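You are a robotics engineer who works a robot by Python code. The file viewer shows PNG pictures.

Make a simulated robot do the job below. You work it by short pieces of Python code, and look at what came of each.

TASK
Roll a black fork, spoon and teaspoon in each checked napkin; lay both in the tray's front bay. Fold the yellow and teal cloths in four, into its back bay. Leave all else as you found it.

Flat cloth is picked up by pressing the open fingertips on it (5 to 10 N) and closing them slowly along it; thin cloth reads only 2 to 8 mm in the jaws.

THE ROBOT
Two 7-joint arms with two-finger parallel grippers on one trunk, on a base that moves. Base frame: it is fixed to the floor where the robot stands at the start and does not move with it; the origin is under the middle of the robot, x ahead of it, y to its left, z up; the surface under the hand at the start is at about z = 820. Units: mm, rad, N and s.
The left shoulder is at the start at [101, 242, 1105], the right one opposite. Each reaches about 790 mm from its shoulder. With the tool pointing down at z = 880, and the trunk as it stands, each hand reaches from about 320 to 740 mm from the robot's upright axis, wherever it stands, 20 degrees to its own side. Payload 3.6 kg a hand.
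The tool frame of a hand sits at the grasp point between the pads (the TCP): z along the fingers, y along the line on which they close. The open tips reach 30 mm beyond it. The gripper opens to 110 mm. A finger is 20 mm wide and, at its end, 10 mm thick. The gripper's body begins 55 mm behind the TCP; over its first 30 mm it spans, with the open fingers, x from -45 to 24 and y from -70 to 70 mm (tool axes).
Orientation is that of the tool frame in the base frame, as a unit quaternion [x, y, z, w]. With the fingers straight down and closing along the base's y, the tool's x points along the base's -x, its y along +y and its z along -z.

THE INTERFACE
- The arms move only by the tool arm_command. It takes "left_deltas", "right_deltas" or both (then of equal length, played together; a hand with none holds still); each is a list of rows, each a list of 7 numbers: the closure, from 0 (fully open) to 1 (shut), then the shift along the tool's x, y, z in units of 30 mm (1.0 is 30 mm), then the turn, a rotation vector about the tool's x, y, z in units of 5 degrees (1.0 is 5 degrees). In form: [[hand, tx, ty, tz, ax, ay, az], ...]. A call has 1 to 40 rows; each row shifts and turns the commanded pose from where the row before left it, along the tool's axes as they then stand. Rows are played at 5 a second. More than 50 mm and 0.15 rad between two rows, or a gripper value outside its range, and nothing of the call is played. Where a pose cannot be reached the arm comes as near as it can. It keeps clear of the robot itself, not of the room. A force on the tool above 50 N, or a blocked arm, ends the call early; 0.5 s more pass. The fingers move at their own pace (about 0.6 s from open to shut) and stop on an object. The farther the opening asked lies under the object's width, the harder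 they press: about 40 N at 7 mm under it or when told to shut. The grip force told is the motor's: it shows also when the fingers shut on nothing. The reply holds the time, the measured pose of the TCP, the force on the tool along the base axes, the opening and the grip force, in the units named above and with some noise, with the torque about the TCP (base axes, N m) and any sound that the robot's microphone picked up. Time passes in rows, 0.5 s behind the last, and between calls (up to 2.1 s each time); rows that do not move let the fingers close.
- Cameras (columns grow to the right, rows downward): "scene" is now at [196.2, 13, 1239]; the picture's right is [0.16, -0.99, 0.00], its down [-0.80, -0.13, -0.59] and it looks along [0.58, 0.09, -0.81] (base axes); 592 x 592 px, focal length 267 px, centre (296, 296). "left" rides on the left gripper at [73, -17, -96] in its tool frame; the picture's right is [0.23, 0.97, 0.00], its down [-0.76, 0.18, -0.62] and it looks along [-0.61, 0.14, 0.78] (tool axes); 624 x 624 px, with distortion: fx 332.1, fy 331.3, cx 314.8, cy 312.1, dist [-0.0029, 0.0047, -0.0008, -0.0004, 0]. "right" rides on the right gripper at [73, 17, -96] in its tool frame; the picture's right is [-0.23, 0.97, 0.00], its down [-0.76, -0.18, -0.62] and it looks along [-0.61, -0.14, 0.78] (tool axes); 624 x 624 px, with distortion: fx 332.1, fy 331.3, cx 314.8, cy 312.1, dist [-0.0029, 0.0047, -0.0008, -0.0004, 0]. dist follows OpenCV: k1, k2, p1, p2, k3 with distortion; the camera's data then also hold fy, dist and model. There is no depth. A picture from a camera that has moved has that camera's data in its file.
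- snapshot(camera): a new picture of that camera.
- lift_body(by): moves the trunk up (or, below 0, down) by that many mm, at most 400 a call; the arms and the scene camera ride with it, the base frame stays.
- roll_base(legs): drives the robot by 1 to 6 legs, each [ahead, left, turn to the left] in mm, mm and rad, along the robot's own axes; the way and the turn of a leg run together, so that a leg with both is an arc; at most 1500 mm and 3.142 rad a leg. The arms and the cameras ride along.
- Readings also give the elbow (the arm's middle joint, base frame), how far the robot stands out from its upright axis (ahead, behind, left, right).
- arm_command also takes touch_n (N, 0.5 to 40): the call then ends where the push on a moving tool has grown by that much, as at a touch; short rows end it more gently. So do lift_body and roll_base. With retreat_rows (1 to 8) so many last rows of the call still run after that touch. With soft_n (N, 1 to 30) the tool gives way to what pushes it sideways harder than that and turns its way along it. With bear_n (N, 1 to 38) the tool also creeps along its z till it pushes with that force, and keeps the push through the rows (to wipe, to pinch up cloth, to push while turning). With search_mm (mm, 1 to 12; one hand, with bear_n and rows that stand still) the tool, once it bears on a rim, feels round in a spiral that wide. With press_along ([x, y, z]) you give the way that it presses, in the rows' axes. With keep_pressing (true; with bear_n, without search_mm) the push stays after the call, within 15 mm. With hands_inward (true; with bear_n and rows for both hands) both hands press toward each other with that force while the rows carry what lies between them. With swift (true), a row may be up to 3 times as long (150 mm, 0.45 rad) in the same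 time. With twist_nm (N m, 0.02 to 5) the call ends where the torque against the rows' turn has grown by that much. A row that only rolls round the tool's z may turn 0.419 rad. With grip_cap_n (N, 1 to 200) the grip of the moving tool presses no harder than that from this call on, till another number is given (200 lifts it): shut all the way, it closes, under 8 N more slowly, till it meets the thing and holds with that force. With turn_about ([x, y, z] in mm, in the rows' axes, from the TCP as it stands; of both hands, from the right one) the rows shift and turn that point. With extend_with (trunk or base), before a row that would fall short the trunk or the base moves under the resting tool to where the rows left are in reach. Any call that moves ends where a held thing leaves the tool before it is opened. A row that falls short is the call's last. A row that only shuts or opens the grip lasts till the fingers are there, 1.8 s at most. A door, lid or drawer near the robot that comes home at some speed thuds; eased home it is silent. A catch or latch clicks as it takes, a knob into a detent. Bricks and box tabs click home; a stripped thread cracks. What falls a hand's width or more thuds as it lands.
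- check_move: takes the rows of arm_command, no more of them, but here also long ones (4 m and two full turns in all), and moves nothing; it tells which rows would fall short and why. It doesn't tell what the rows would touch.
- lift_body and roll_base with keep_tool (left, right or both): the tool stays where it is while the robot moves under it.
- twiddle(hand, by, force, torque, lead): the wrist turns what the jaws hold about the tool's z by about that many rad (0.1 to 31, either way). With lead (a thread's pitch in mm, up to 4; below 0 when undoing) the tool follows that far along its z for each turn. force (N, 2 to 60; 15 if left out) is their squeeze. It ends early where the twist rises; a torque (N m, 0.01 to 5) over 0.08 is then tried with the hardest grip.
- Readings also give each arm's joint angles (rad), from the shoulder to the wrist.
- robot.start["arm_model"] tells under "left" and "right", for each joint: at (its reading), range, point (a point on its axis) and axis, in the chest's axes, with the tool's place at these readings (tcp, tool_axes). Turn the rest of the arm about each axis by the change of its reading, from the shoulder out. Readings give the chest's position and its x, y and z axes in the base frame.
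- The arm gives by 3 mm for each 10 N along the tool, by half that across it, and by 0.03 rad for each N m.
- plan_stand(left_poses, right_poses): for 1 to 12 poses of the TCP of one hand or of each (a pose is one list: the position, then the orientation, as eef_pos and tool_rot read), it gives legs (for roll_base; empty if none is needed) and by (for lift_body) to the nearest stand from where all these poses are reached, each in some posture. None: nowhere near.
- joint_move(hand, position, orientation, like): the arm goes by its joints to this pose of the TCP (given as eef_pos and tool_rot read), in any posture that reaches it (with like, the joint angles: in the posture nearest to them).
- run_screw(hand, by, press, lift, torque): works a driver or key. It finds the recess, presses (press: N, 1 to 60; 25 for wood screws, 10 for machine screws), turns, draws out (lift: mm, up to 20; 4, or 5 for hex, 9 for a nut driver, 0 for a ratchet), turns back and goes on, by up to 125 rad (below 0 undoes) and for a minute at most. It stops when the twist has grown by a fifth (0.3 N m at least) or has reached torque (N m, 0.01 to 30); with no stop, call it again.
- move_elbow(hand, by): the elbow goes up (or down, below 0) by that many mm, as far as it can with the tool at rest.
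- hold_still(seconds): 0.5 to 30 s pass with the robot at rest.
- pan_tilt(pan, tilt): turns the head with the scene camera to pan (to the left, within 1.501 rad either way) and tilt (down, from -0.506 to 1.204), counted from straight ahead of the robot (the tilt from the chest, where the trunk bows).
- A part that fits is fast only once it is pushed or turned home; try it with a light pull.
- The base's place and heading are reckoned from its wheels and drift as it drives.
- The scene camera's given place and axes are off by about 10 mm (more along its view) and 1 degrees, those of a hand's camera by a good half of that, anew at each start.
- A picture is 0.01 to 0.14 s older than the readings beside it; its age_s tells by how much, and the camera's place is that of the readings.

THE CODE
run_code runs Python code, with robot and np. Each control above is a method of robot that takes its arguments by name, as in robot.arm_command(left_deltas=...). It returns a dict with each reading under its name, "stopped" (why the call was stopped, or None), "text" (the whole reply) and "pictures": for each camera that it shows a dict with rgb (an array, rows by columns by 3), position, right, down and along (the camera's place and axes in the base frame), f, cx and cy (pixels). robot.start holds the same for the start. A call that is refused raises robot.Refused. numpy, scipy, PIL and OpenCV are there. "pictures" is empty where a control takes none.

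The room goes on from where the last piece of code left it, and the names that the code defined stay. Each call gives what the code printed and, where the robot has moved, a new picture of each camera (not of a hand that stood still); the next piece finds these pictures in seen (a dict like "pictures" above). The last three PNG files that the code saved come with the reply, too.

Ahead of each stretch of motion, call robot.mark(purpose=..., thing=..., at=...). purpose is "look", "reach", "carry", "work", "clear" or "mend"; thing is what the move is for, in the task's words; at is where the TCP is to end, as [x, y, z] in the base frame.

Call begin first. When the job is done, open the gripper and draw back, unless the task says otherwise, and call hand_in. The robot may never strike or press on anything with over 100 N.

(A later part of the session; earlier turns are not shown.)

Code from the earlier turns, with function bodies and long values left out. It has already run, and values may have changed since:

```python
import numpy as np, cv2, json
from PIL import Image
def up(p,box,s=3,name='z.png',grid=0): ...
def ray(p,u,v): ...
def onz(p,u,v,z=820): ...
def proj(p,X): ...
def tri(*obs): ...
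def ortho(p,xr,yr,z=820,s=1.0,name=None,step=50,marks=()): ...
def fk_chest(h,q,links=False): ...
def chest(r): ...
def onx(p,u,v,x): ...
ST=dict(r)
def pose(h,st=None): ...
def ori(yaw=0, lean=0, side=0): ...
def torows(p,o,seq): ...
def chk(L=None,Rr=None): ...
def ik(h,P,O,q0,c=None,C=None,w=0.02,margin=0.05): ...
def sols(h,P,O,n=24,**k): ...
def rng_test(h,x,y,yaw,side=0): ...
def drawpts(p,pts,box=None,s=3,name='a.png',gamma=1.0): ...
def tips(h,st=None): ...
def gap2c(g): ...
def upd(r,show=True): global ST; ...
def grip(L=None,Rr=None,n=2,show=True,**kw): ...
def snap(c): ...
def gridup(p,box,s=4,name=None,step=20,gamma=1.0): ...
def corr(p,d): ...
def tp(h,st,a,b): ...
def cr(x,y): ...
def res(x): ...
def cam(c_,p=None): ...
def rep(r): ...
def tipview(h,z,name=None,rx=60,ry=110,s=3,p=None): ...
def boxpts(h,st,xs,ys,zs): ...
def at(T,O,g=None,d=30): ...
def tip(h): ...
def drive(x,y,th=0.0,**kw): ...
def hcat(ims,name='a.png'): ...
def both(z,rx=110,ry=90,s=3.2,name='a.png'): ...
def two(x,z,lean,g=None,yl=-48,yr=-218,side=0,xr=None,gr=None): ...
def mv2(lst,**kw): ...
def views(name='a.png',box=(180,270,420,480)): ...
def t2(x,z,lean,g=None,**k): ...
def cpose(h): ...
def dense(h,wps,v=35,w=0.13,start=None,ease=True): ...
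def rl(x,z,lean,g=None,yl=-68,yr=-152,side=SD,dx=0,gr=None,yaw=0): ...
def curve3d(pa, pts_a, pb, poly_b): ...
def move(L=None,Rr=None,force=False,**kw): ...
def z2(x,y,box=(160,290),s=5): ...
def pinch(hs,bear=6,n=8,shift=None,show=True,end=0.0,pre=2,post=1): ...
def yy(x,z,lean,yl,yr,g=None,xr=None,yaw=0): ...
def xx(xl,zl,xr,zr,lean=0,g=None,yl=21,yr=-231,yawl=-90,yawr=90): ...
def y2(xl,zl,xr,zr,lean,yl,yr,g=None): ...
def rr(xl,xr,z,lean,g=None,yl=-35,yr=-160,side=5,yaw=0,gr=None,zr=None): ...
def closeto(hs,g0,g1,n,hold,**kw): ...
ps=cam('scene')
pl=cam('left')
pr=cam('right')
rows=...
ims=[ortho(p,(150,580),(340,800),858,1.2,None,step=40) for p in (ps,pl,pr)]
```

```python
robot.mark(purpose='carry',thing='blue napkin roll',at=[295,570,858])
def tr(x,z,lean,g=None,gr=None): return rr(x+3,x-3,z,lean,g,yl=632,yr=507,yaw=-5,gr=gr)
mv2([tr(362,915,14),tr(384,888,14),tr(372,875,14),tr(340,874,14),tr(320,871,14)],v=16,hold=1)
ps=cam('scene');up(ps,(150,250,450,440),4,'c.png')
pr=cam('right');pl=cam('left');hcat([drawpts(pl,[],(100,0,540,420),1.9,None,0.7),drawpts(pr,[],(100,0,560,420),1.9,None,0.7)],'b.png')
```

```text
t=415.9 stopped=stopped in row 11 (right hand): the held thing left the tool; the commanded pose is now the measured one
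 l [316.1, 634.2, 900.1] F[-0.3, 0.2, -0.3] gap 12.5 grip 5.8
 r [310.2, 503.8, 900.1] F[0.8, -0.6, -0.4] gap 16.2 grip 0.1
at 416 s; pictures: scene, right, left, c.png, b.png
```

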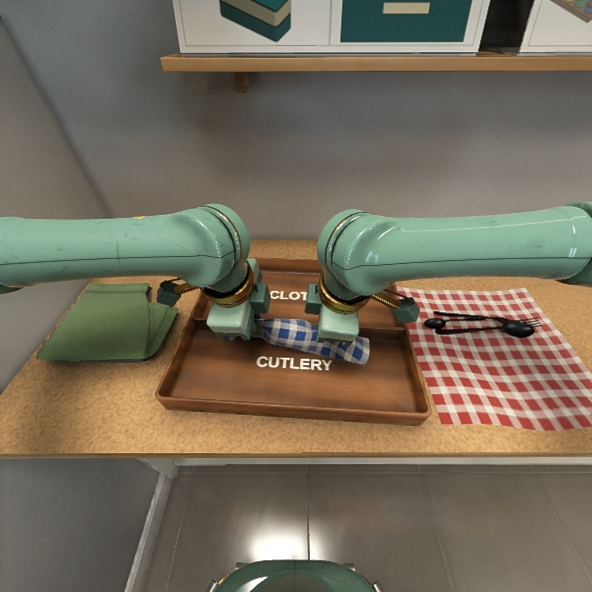

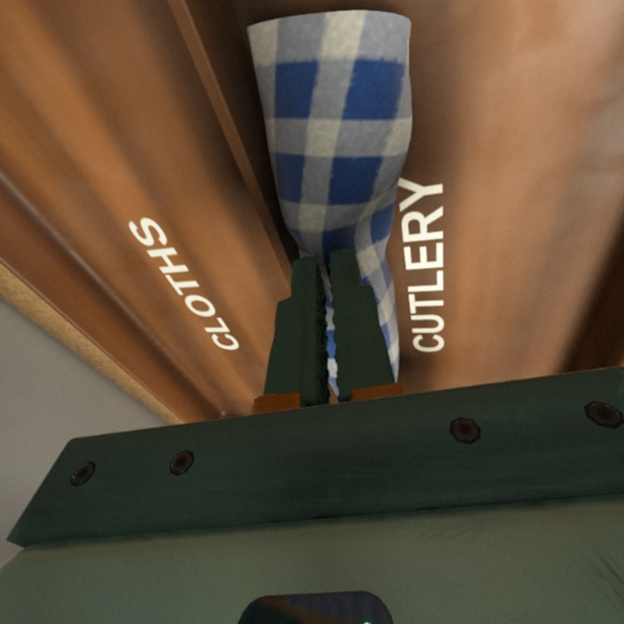

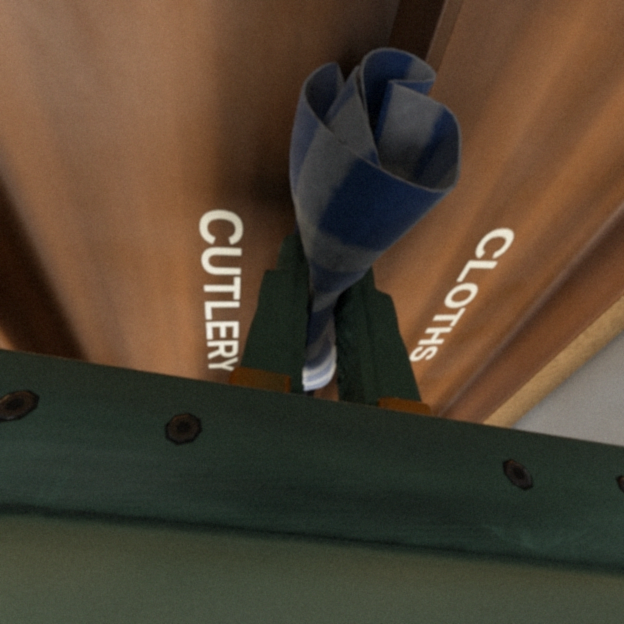

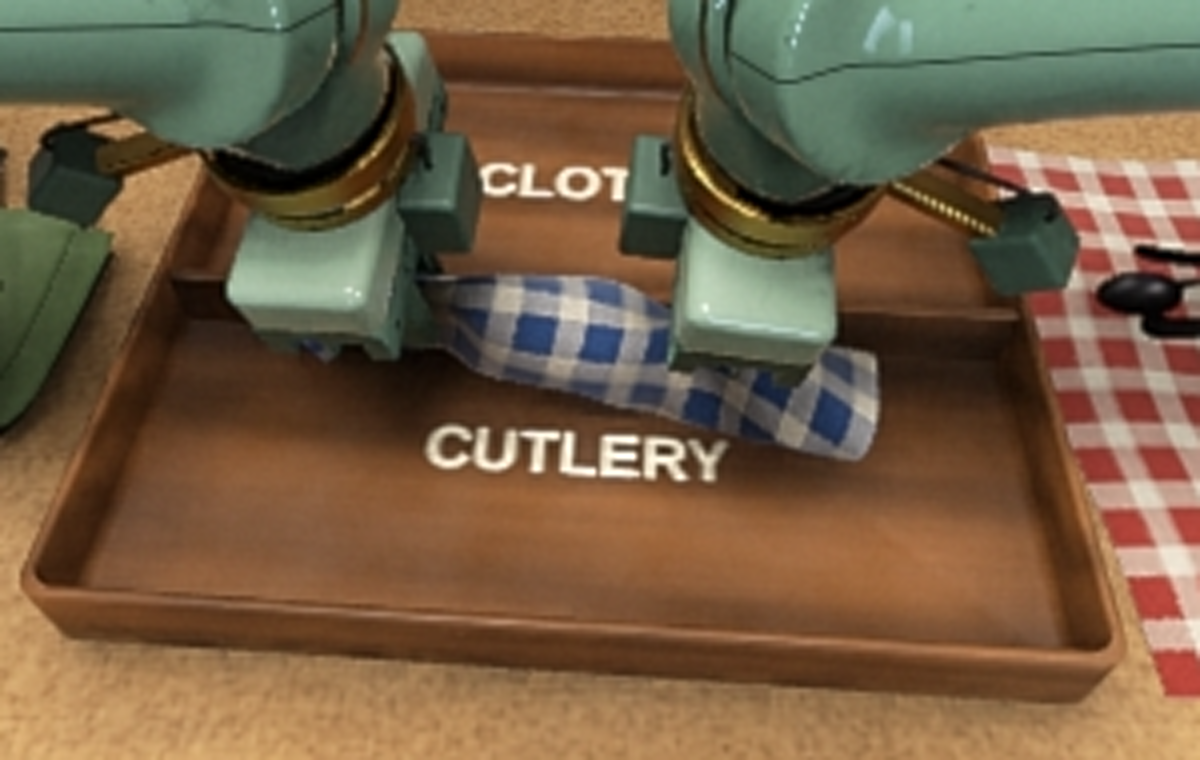

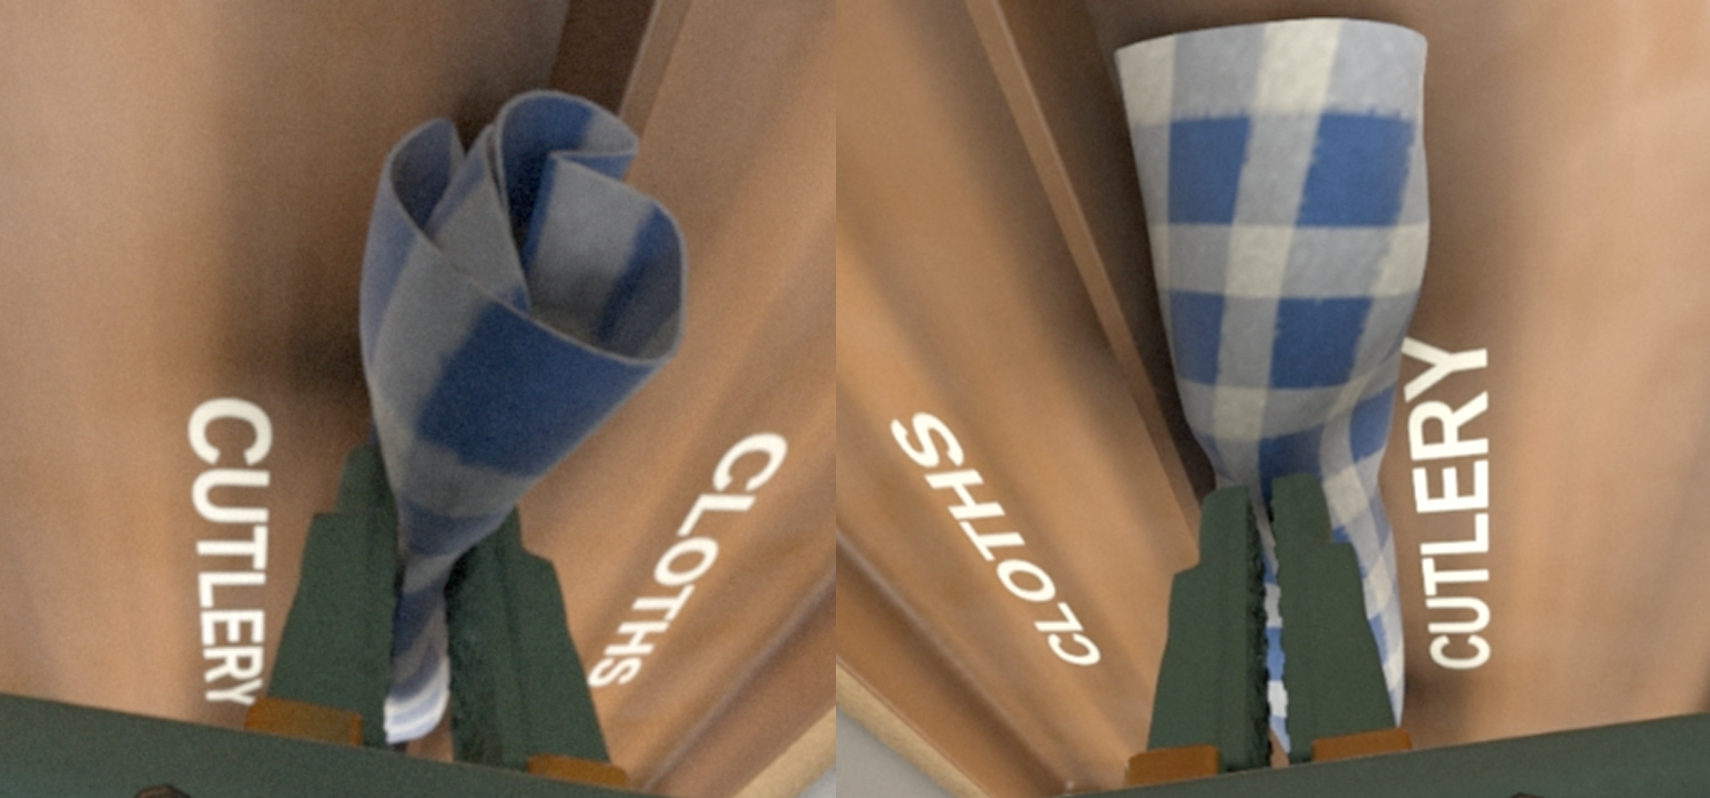

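```python
print(tip('left'),tip('right'))
mv2([rr(316,311,858,14,None,yl=632,yr=507,yaw=-5,zr=865),rr(310,305,832,14,None,yl=632,yr=507,yaw=-5,zr=853)],v=8,hold=2,touch_n=5)
ps=cam('scene');up(ps,(150,250,450,440),4,'c.png')
pr=cam('right');pl=cam('left');hcat([drawpts(pl,[],(100,0,540,420),1.9,None,0.7),drawpts(pr,[],(100,0,560,420),1.9,None,0.7)],'b.png')
```

```text
[323.01592527 630.9779495  871.08641063] [317.73183857 505.90323515 871.1371305 ]
t=418.9 stopped=stopped in row 8 (right hand): the force on the tool changed by as much as was asked; the commanded pose now lies on the row's line, as far along as the tool got
 l [304.0, 636.0, 864.4] F[0.7, 0.5, 0.9] gap 11.9 grip 11.3
 r [296.9, 505.0, 885.7] F[0.3, -0.6, 1.0] gap 0.0 grip 19.9
at 419 s; pictures: scene, right, left, c.png, b.png
```

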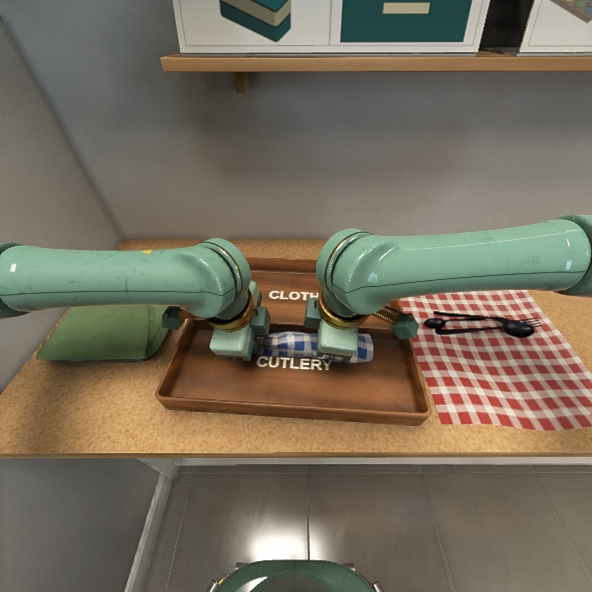

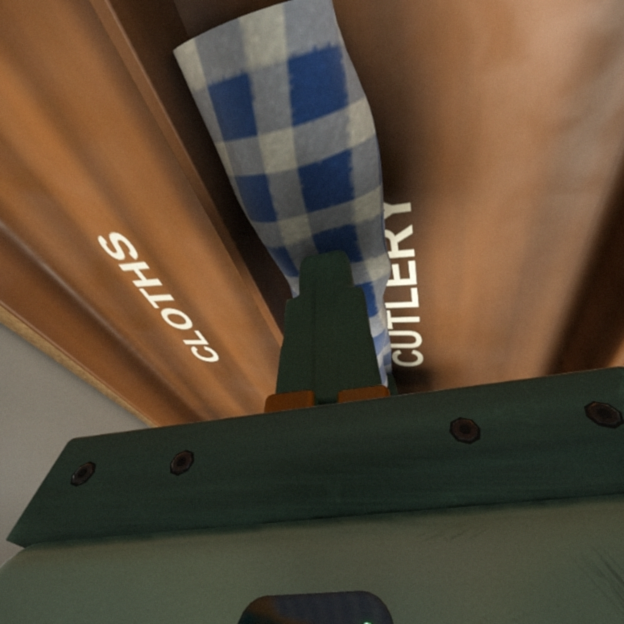

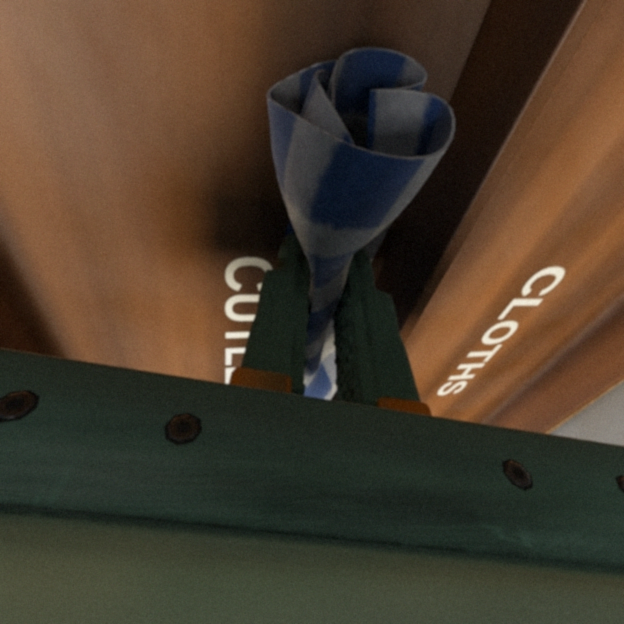

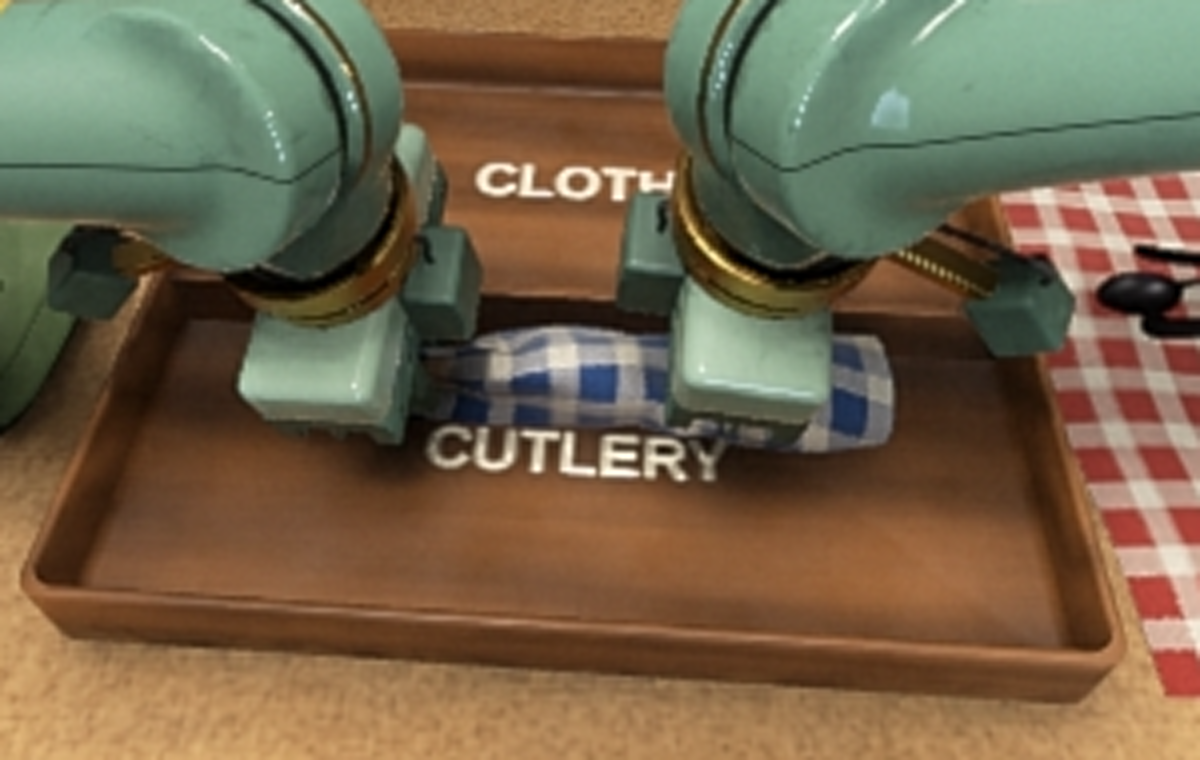

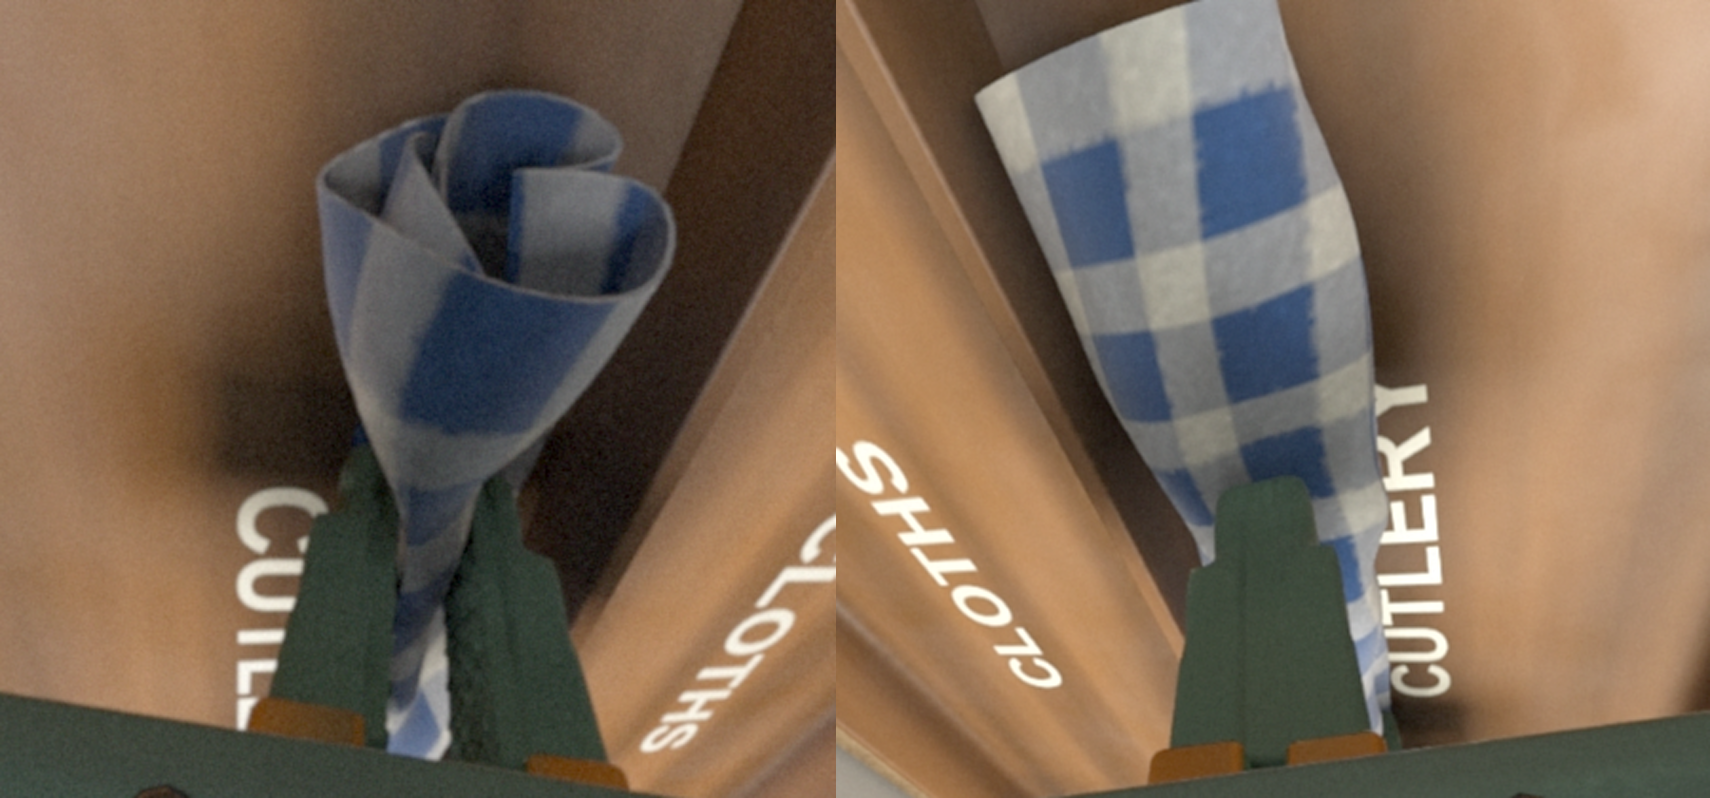

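```python
l,r=rr(311,302,830,14,None,yl=633,yr=503,yaw=-5,zr=880)
move([l],[r],v=8,show=False)
robot.mark(purpose='clear',thing='blue napkin roll',at=[290,570,960])
closeto(['left'],12,36,4,1)
l,r=rr(306,296,872,12,44,yl=640,yr=490,yaw=-5,zr=905,gr=30)
l2,r2=rr(300,296,935,6,44,yl=690,yr=440,yaw=-2,zr=935,side=0,gr=44)
move([l,l2],[r,r2],v=20,hold=1)
ps=cam('scene');up(ps,(150,250,450,440),4,'c.png')
pr=cam('right');pl=cam('left');hcat([drawpts(pl,[],(100,0,540,420),1.9,None,0.7),drawpts(pr,[],(100,0,560,420),1.9,None,0.7)],'b.png')
```

```text
t=421.8 stopped=None
 l [304.1, 635.6, 860.9] F[1.1, 0.2, 2.4] gap 35.7 grip 0.1
 r [294.7, 501.4, 908.6] F[0.9, -0.7, -0.3] gap 0.0 grip 20.2
t=424.0 stopped=None
 l [296.6, 689.7, 963.7] F[0.2, 0.7, 0.4] gap 44.4 grip 0.0
 r [292.6, 439.5, 964.4] F[0.4, -0.4, -0.4] gap 44.9 grip 0.1
at 424 s; pictures: scene, right, left, c.png, b.png
```

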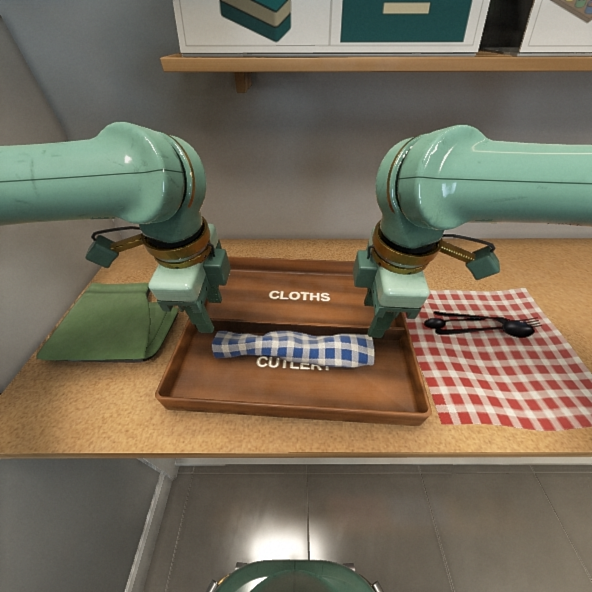

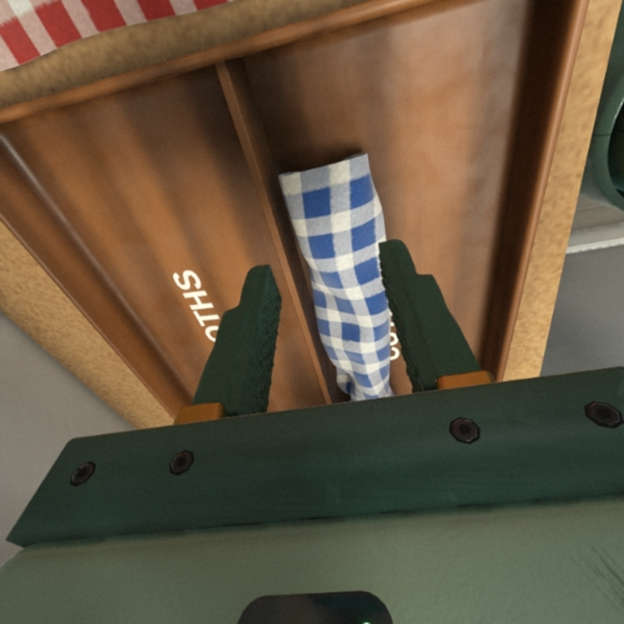

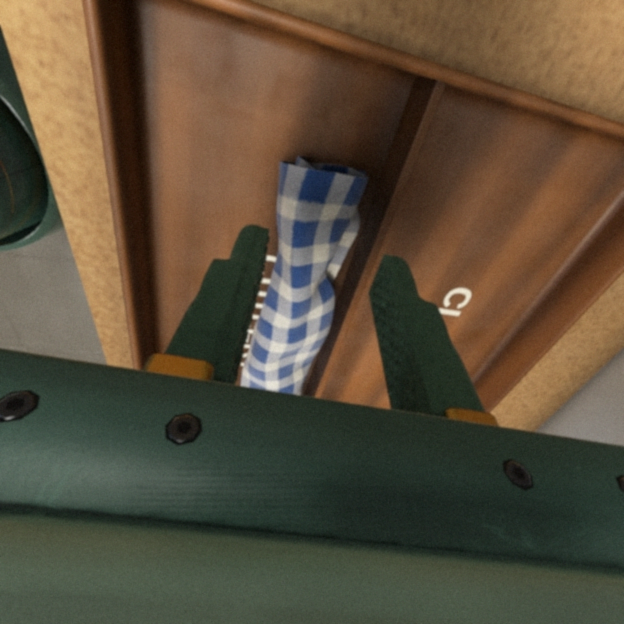

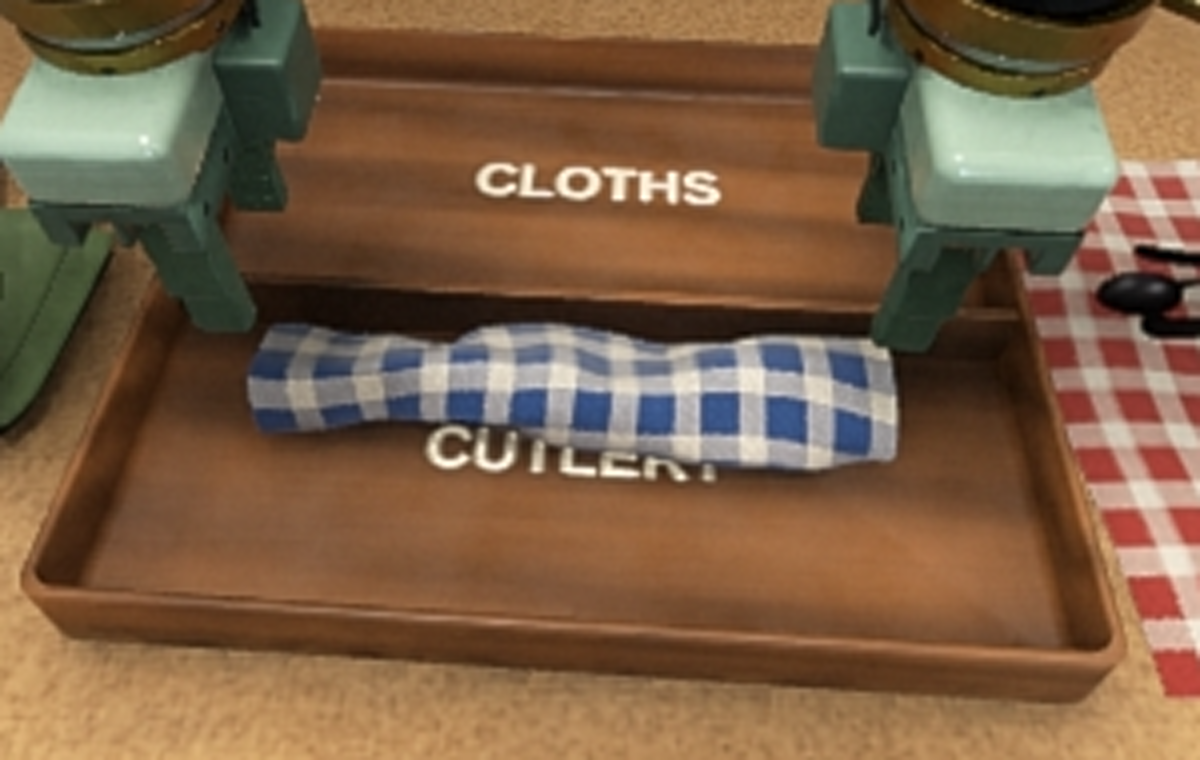

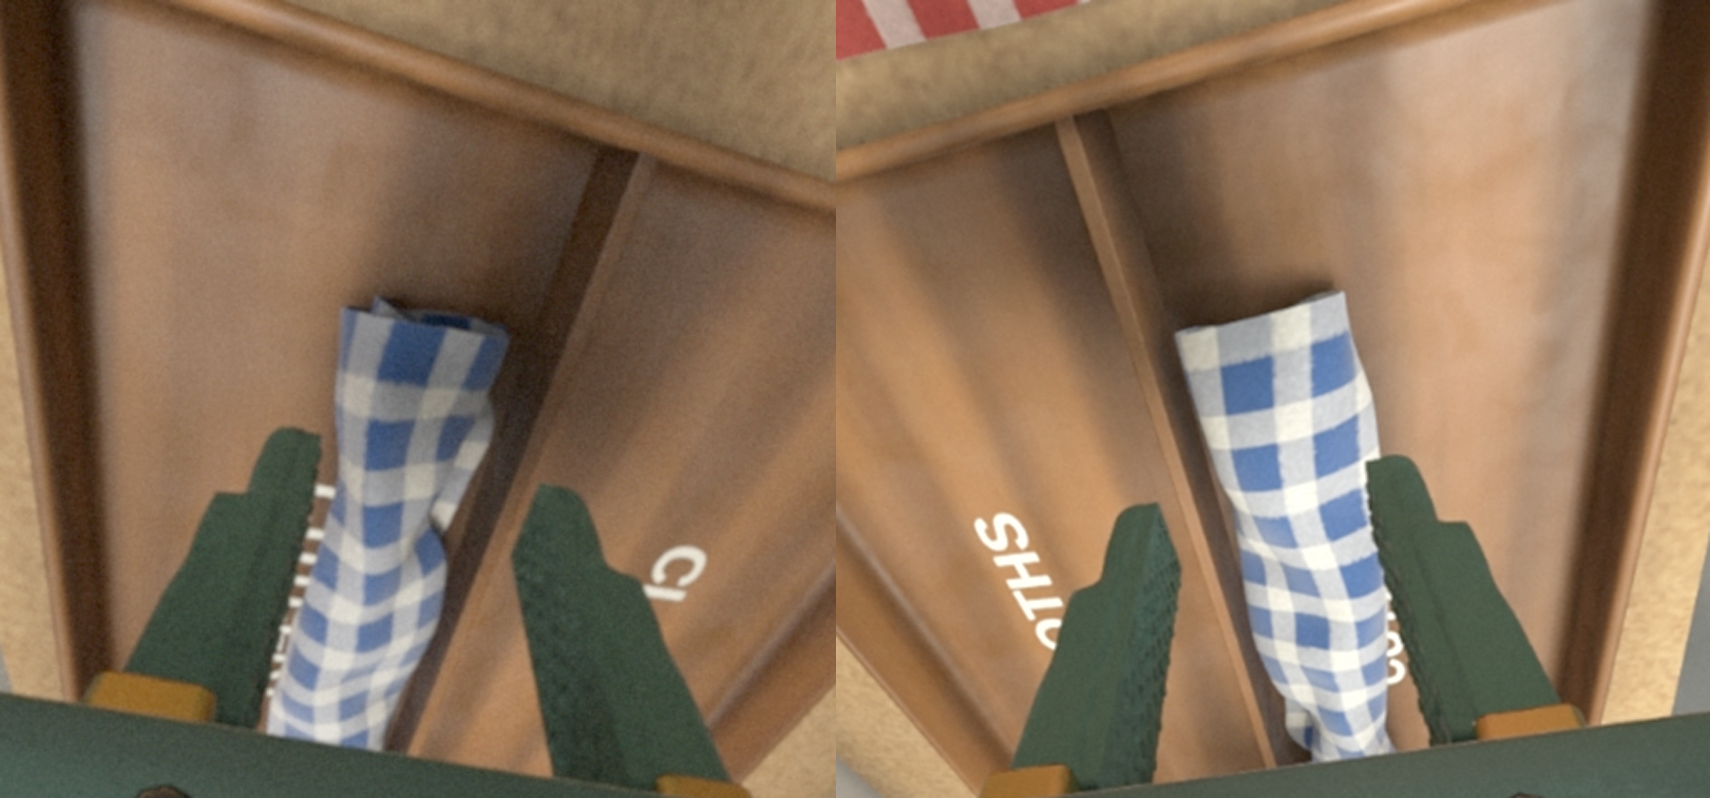

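```python
ps=cam('scene');TRAYPIC=ps
ortho(ps,(150,600),(320,820),858,2,'b.png',step=20)
robot.mark(purpose='reach',thing='red checked napkin',at=[300,195,965])
drive(-165,188,0.0)
ps=cam('scene')
a=ortho(ps,(150,520),(10,380),822,2.8,'a.png',step=20)
print(tip('left'),tip('right'))
```

```text
t=426.8 stopped=None
 l [297.6, 323.3, 963.9] F[-0.1, 0.3, 0.6] gap 44.4 grip 0.1
 r [290.6, 73.6, 964.6] F[0.4, -0.6, -0.3] gap 44.9 grip 0.0
[-171.4, 197.8, -0.003]
[300.61066452 323.35039773 934.05149318] [293.77514494  73.48117125 934.76873562]
at 427 s; pictures: scene, right, left, b.png, a.png
```

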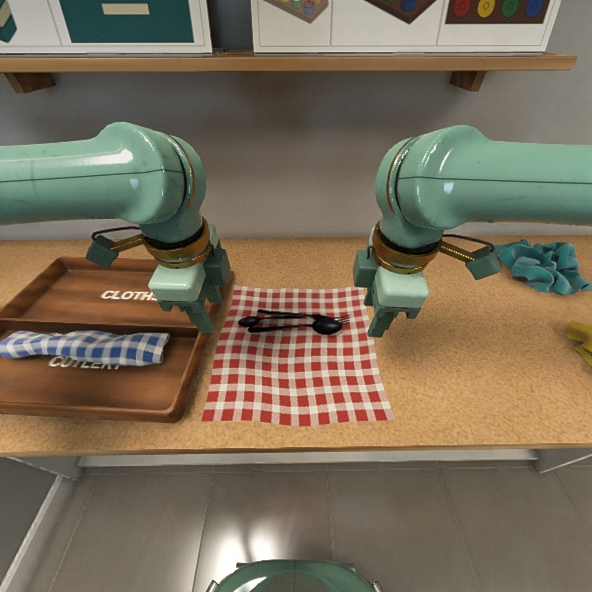

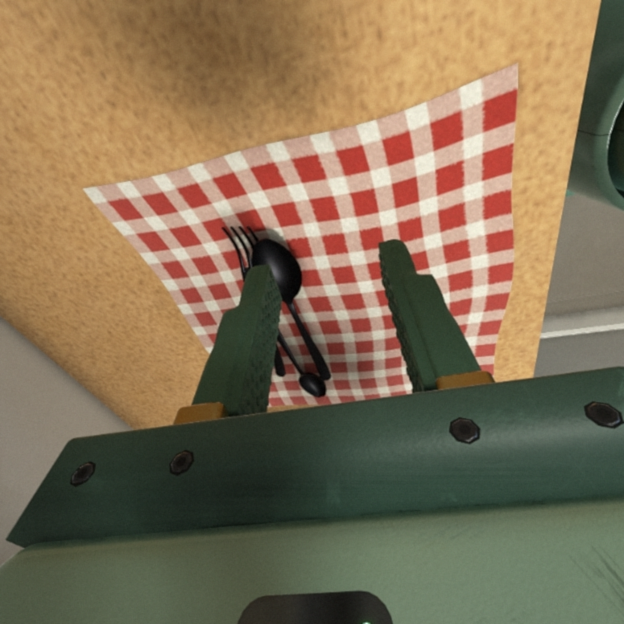

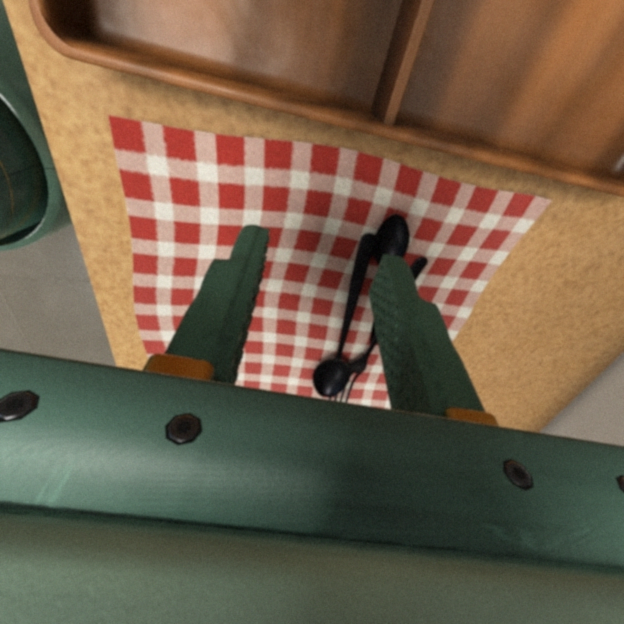

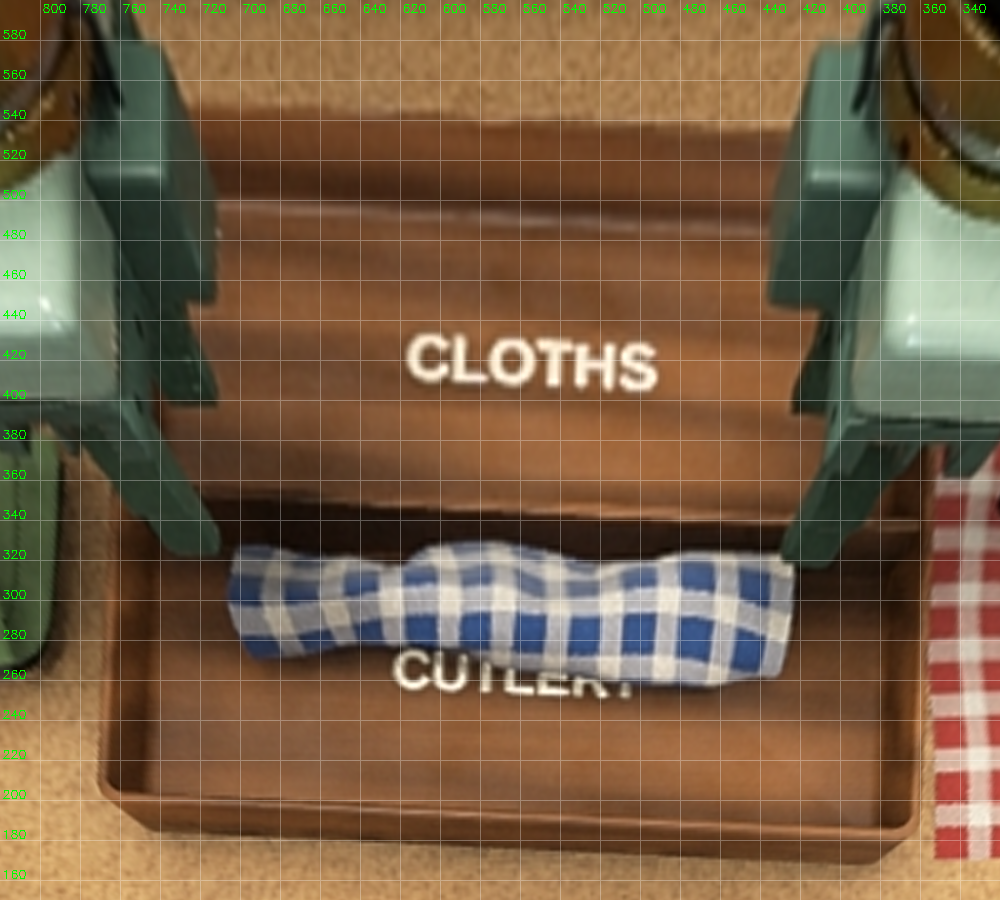

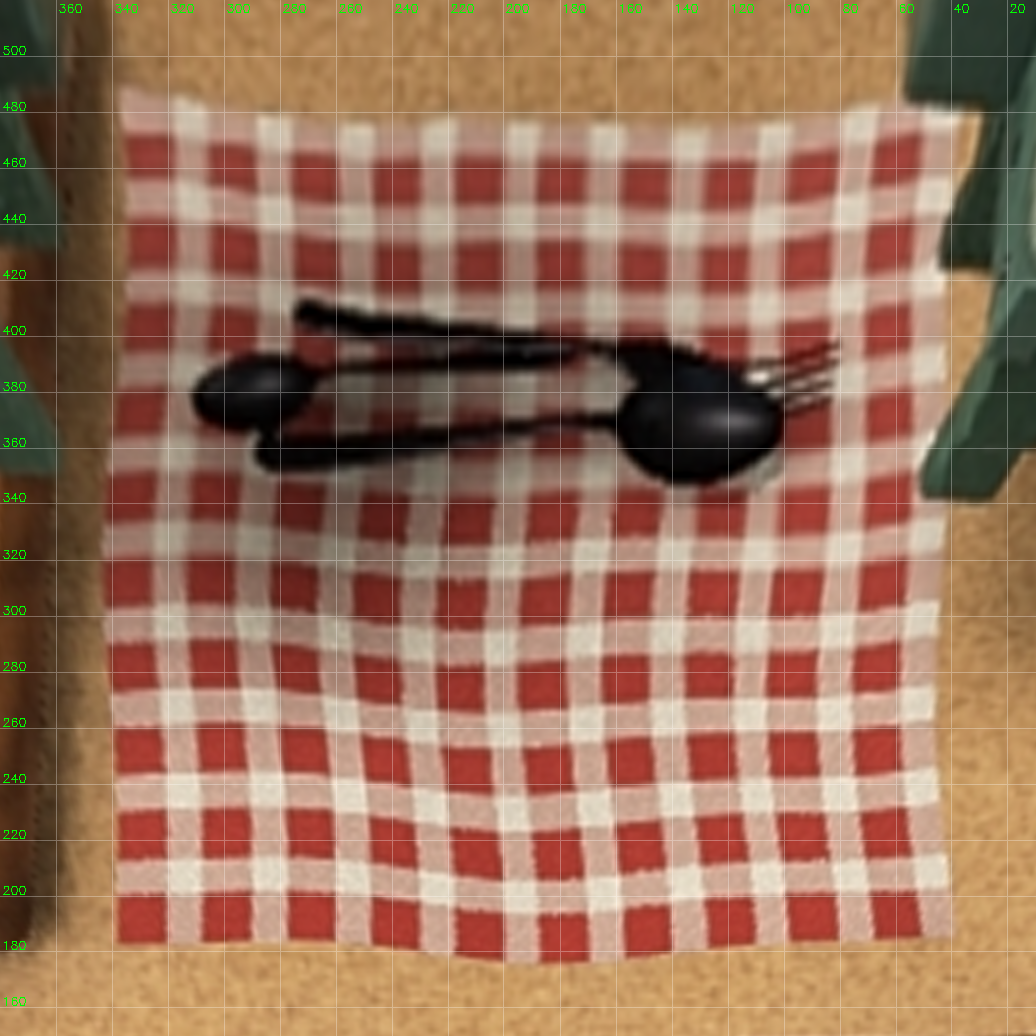

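```python
robot.mark(purpose='reach',thing='red checked napkin',at=[474,186,890])
L=[at([400,316,915],ori(-45,7),38),at([478,312,868],ori(0,8),34)]
Rr=[at([400,66,915],ori(45,7),38),at([476,62,868],ori(0,8),34)]
t=move(L+[at([482,312,824],ori(0,7),34)],Rr+[at([479,62,824],ori(0,7),34)],dry=True)
move(L,Rr,v=28,w=0.14,hold=1)
both(820,rx=100,ry=70,s=4,name='b.png')
```

```text
17 rows: every row is in reach
t=430.0 stopped=None
 l [473.5, 311.6, 897.5] F[0.3, 0.3, 0.4] gap 35.4 grip 0.1
 r [472.5, 62.1, 897.6] F[0.3, -0.5, -0.5] gap 36.0 grip 0.0
at 430 s; pictures: scene, right, left, b.png
```

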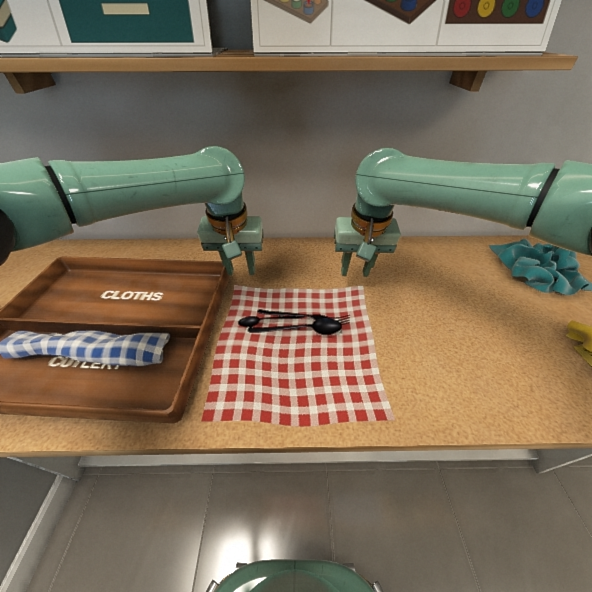

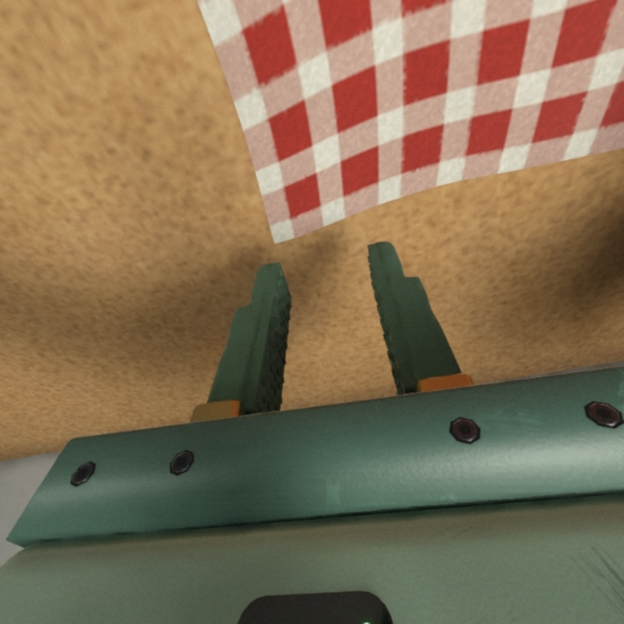

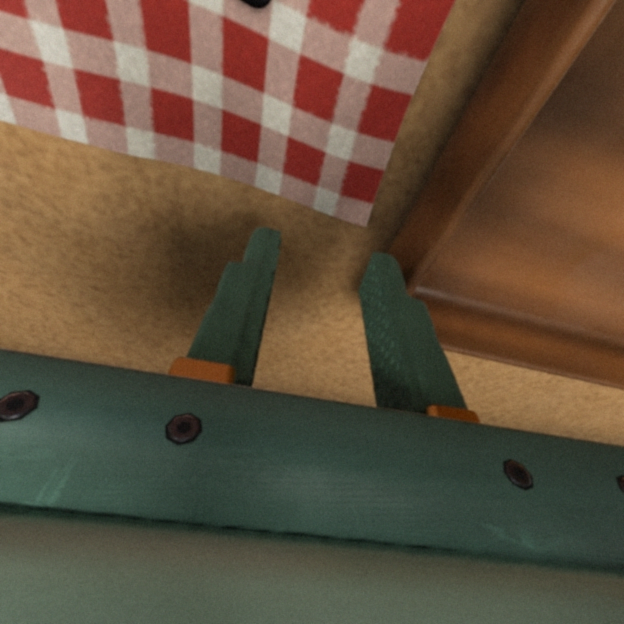

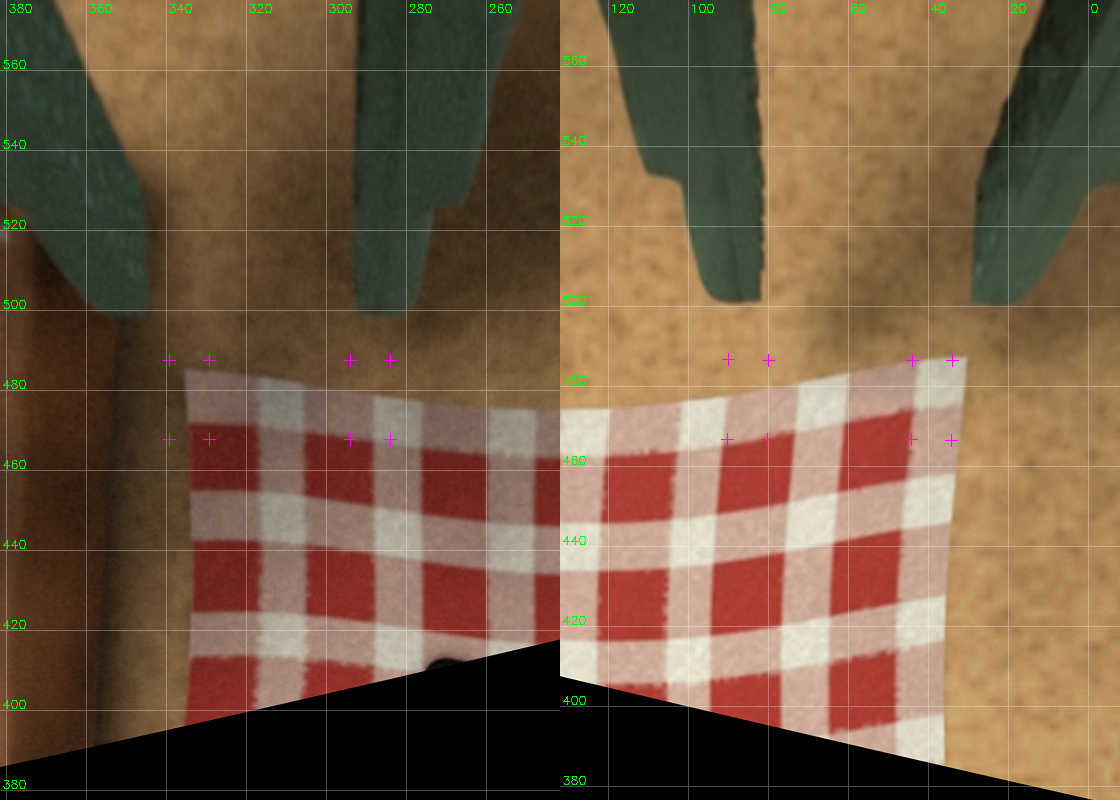

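```python
move([at([479,311,842],ori(-7,5),34),at([478.5,311,824],ori(-7,5),34)],[at([480,56,842],ori(8,5),34),at([480,55,824],ori(8,5),34)],v=16,hold=1,grip_cap_n=25)
robot.mark(purpose='work',thing='red checked napkin',at=[476,183,850])
pinch(['left','right'],6,8,{'left':[-1,-12,0],'right':[-1,12,0]},pre=3,post=3)
both(821,rx=80,ry=70,s=4,name='b.png')
```

```text
t=431.2 stopped=None
 l [476.0, 311.6, 853.7] F[0.1, 0.3, 0.6] gap 35.4 grip 0.2
 r [476.3, 54.6, 854.2] F[0.3, -0.5, -0.4] gap 36.0 grip 0.1
t=434.1 stopped=None
 l [476.3, 300.6, 848.2] F[-0.4, 3.0, 5.2] gap 0.0 grip 0.1
 r [476.2, 65.4, 850.3] F[-1.5, -3.2, 6.6] gap 0.0 grip 0.0
at 434 s; pictures: scene, right, left, b.png
```

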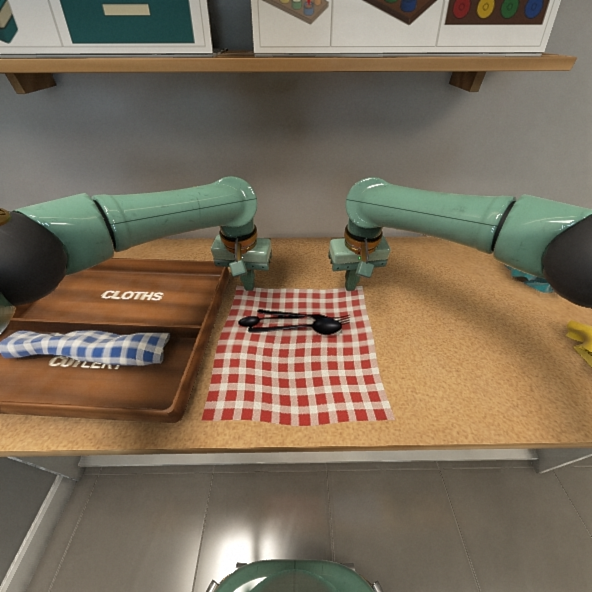

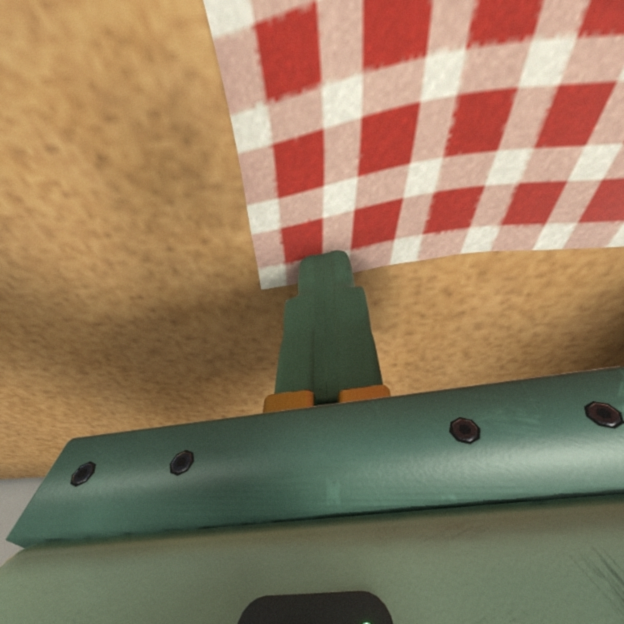

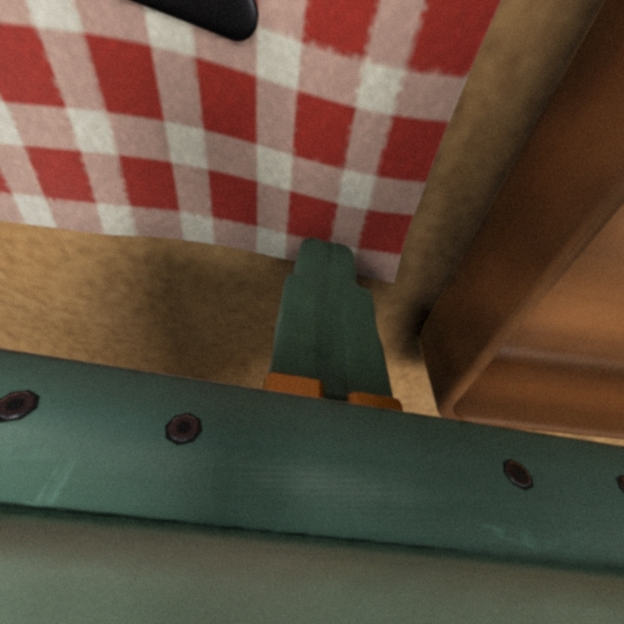

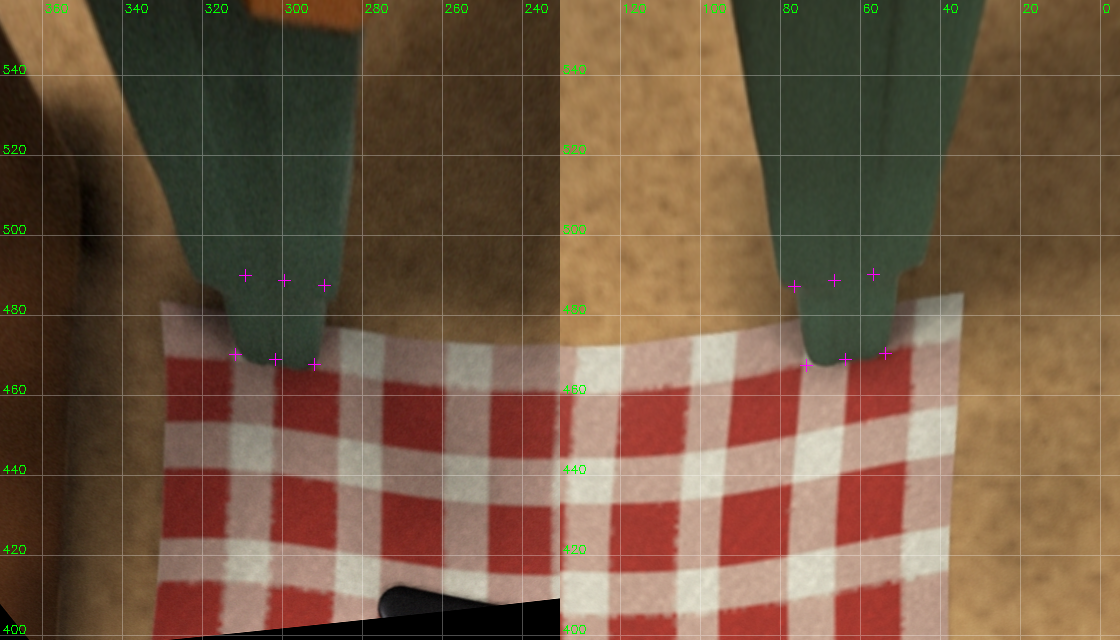

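```python
robot.mark(purpose='mend',thing='red checked napkin',at=[453,183,852])
L=[at([476,302,838],ori(-10,5),6),at([462,314,850],ori(-55,3),34),at([453,320,840],ori(-93,0),44),at([452.5,320,823.5],ori(-93,0),44)]
Rr=[at([476,64,838],ori(10,5),6),at([463,52,850],ori(55,3),34),at([455,47,840],ori(95,0),44),at([454.5,47,823.5],ori(95,0),44)]
move(L,Rr,v=16,w=0.14,hold=1)
both(820,rx=80,ry=70,s=4,name='a.png')
robot.mark(purpose='work',thing='red checked napkin',at=[447,183,850])
pinch(['left','right'],8,9,[-6,0,0],pre=3,post=3)
both(821,rx=80,ry=70,s=4,name='b.png')
```

```text
t=437.6 stopped=None
 l [452.1, 319.0, 852.3] F[0.1, 0.4, 0.5] gap 44.9 grip 0.1
 r [454.5, 48.0, 853.1] F[0.0, -0.7, -0.2] gap 44.9 grip 0.0
t=442.6 stopped=None
 l [446.7, 319.1, 847.8] F[3.5, -0.1, 7.5] gap 2.0 grip 24.4
 r [449.1, 48.6, 849.5] F[4.5, -0.4, 8.5] gap 2.0 grip 24.4
at 443 s; pictures: scene, right, left, a.png, b.png
```

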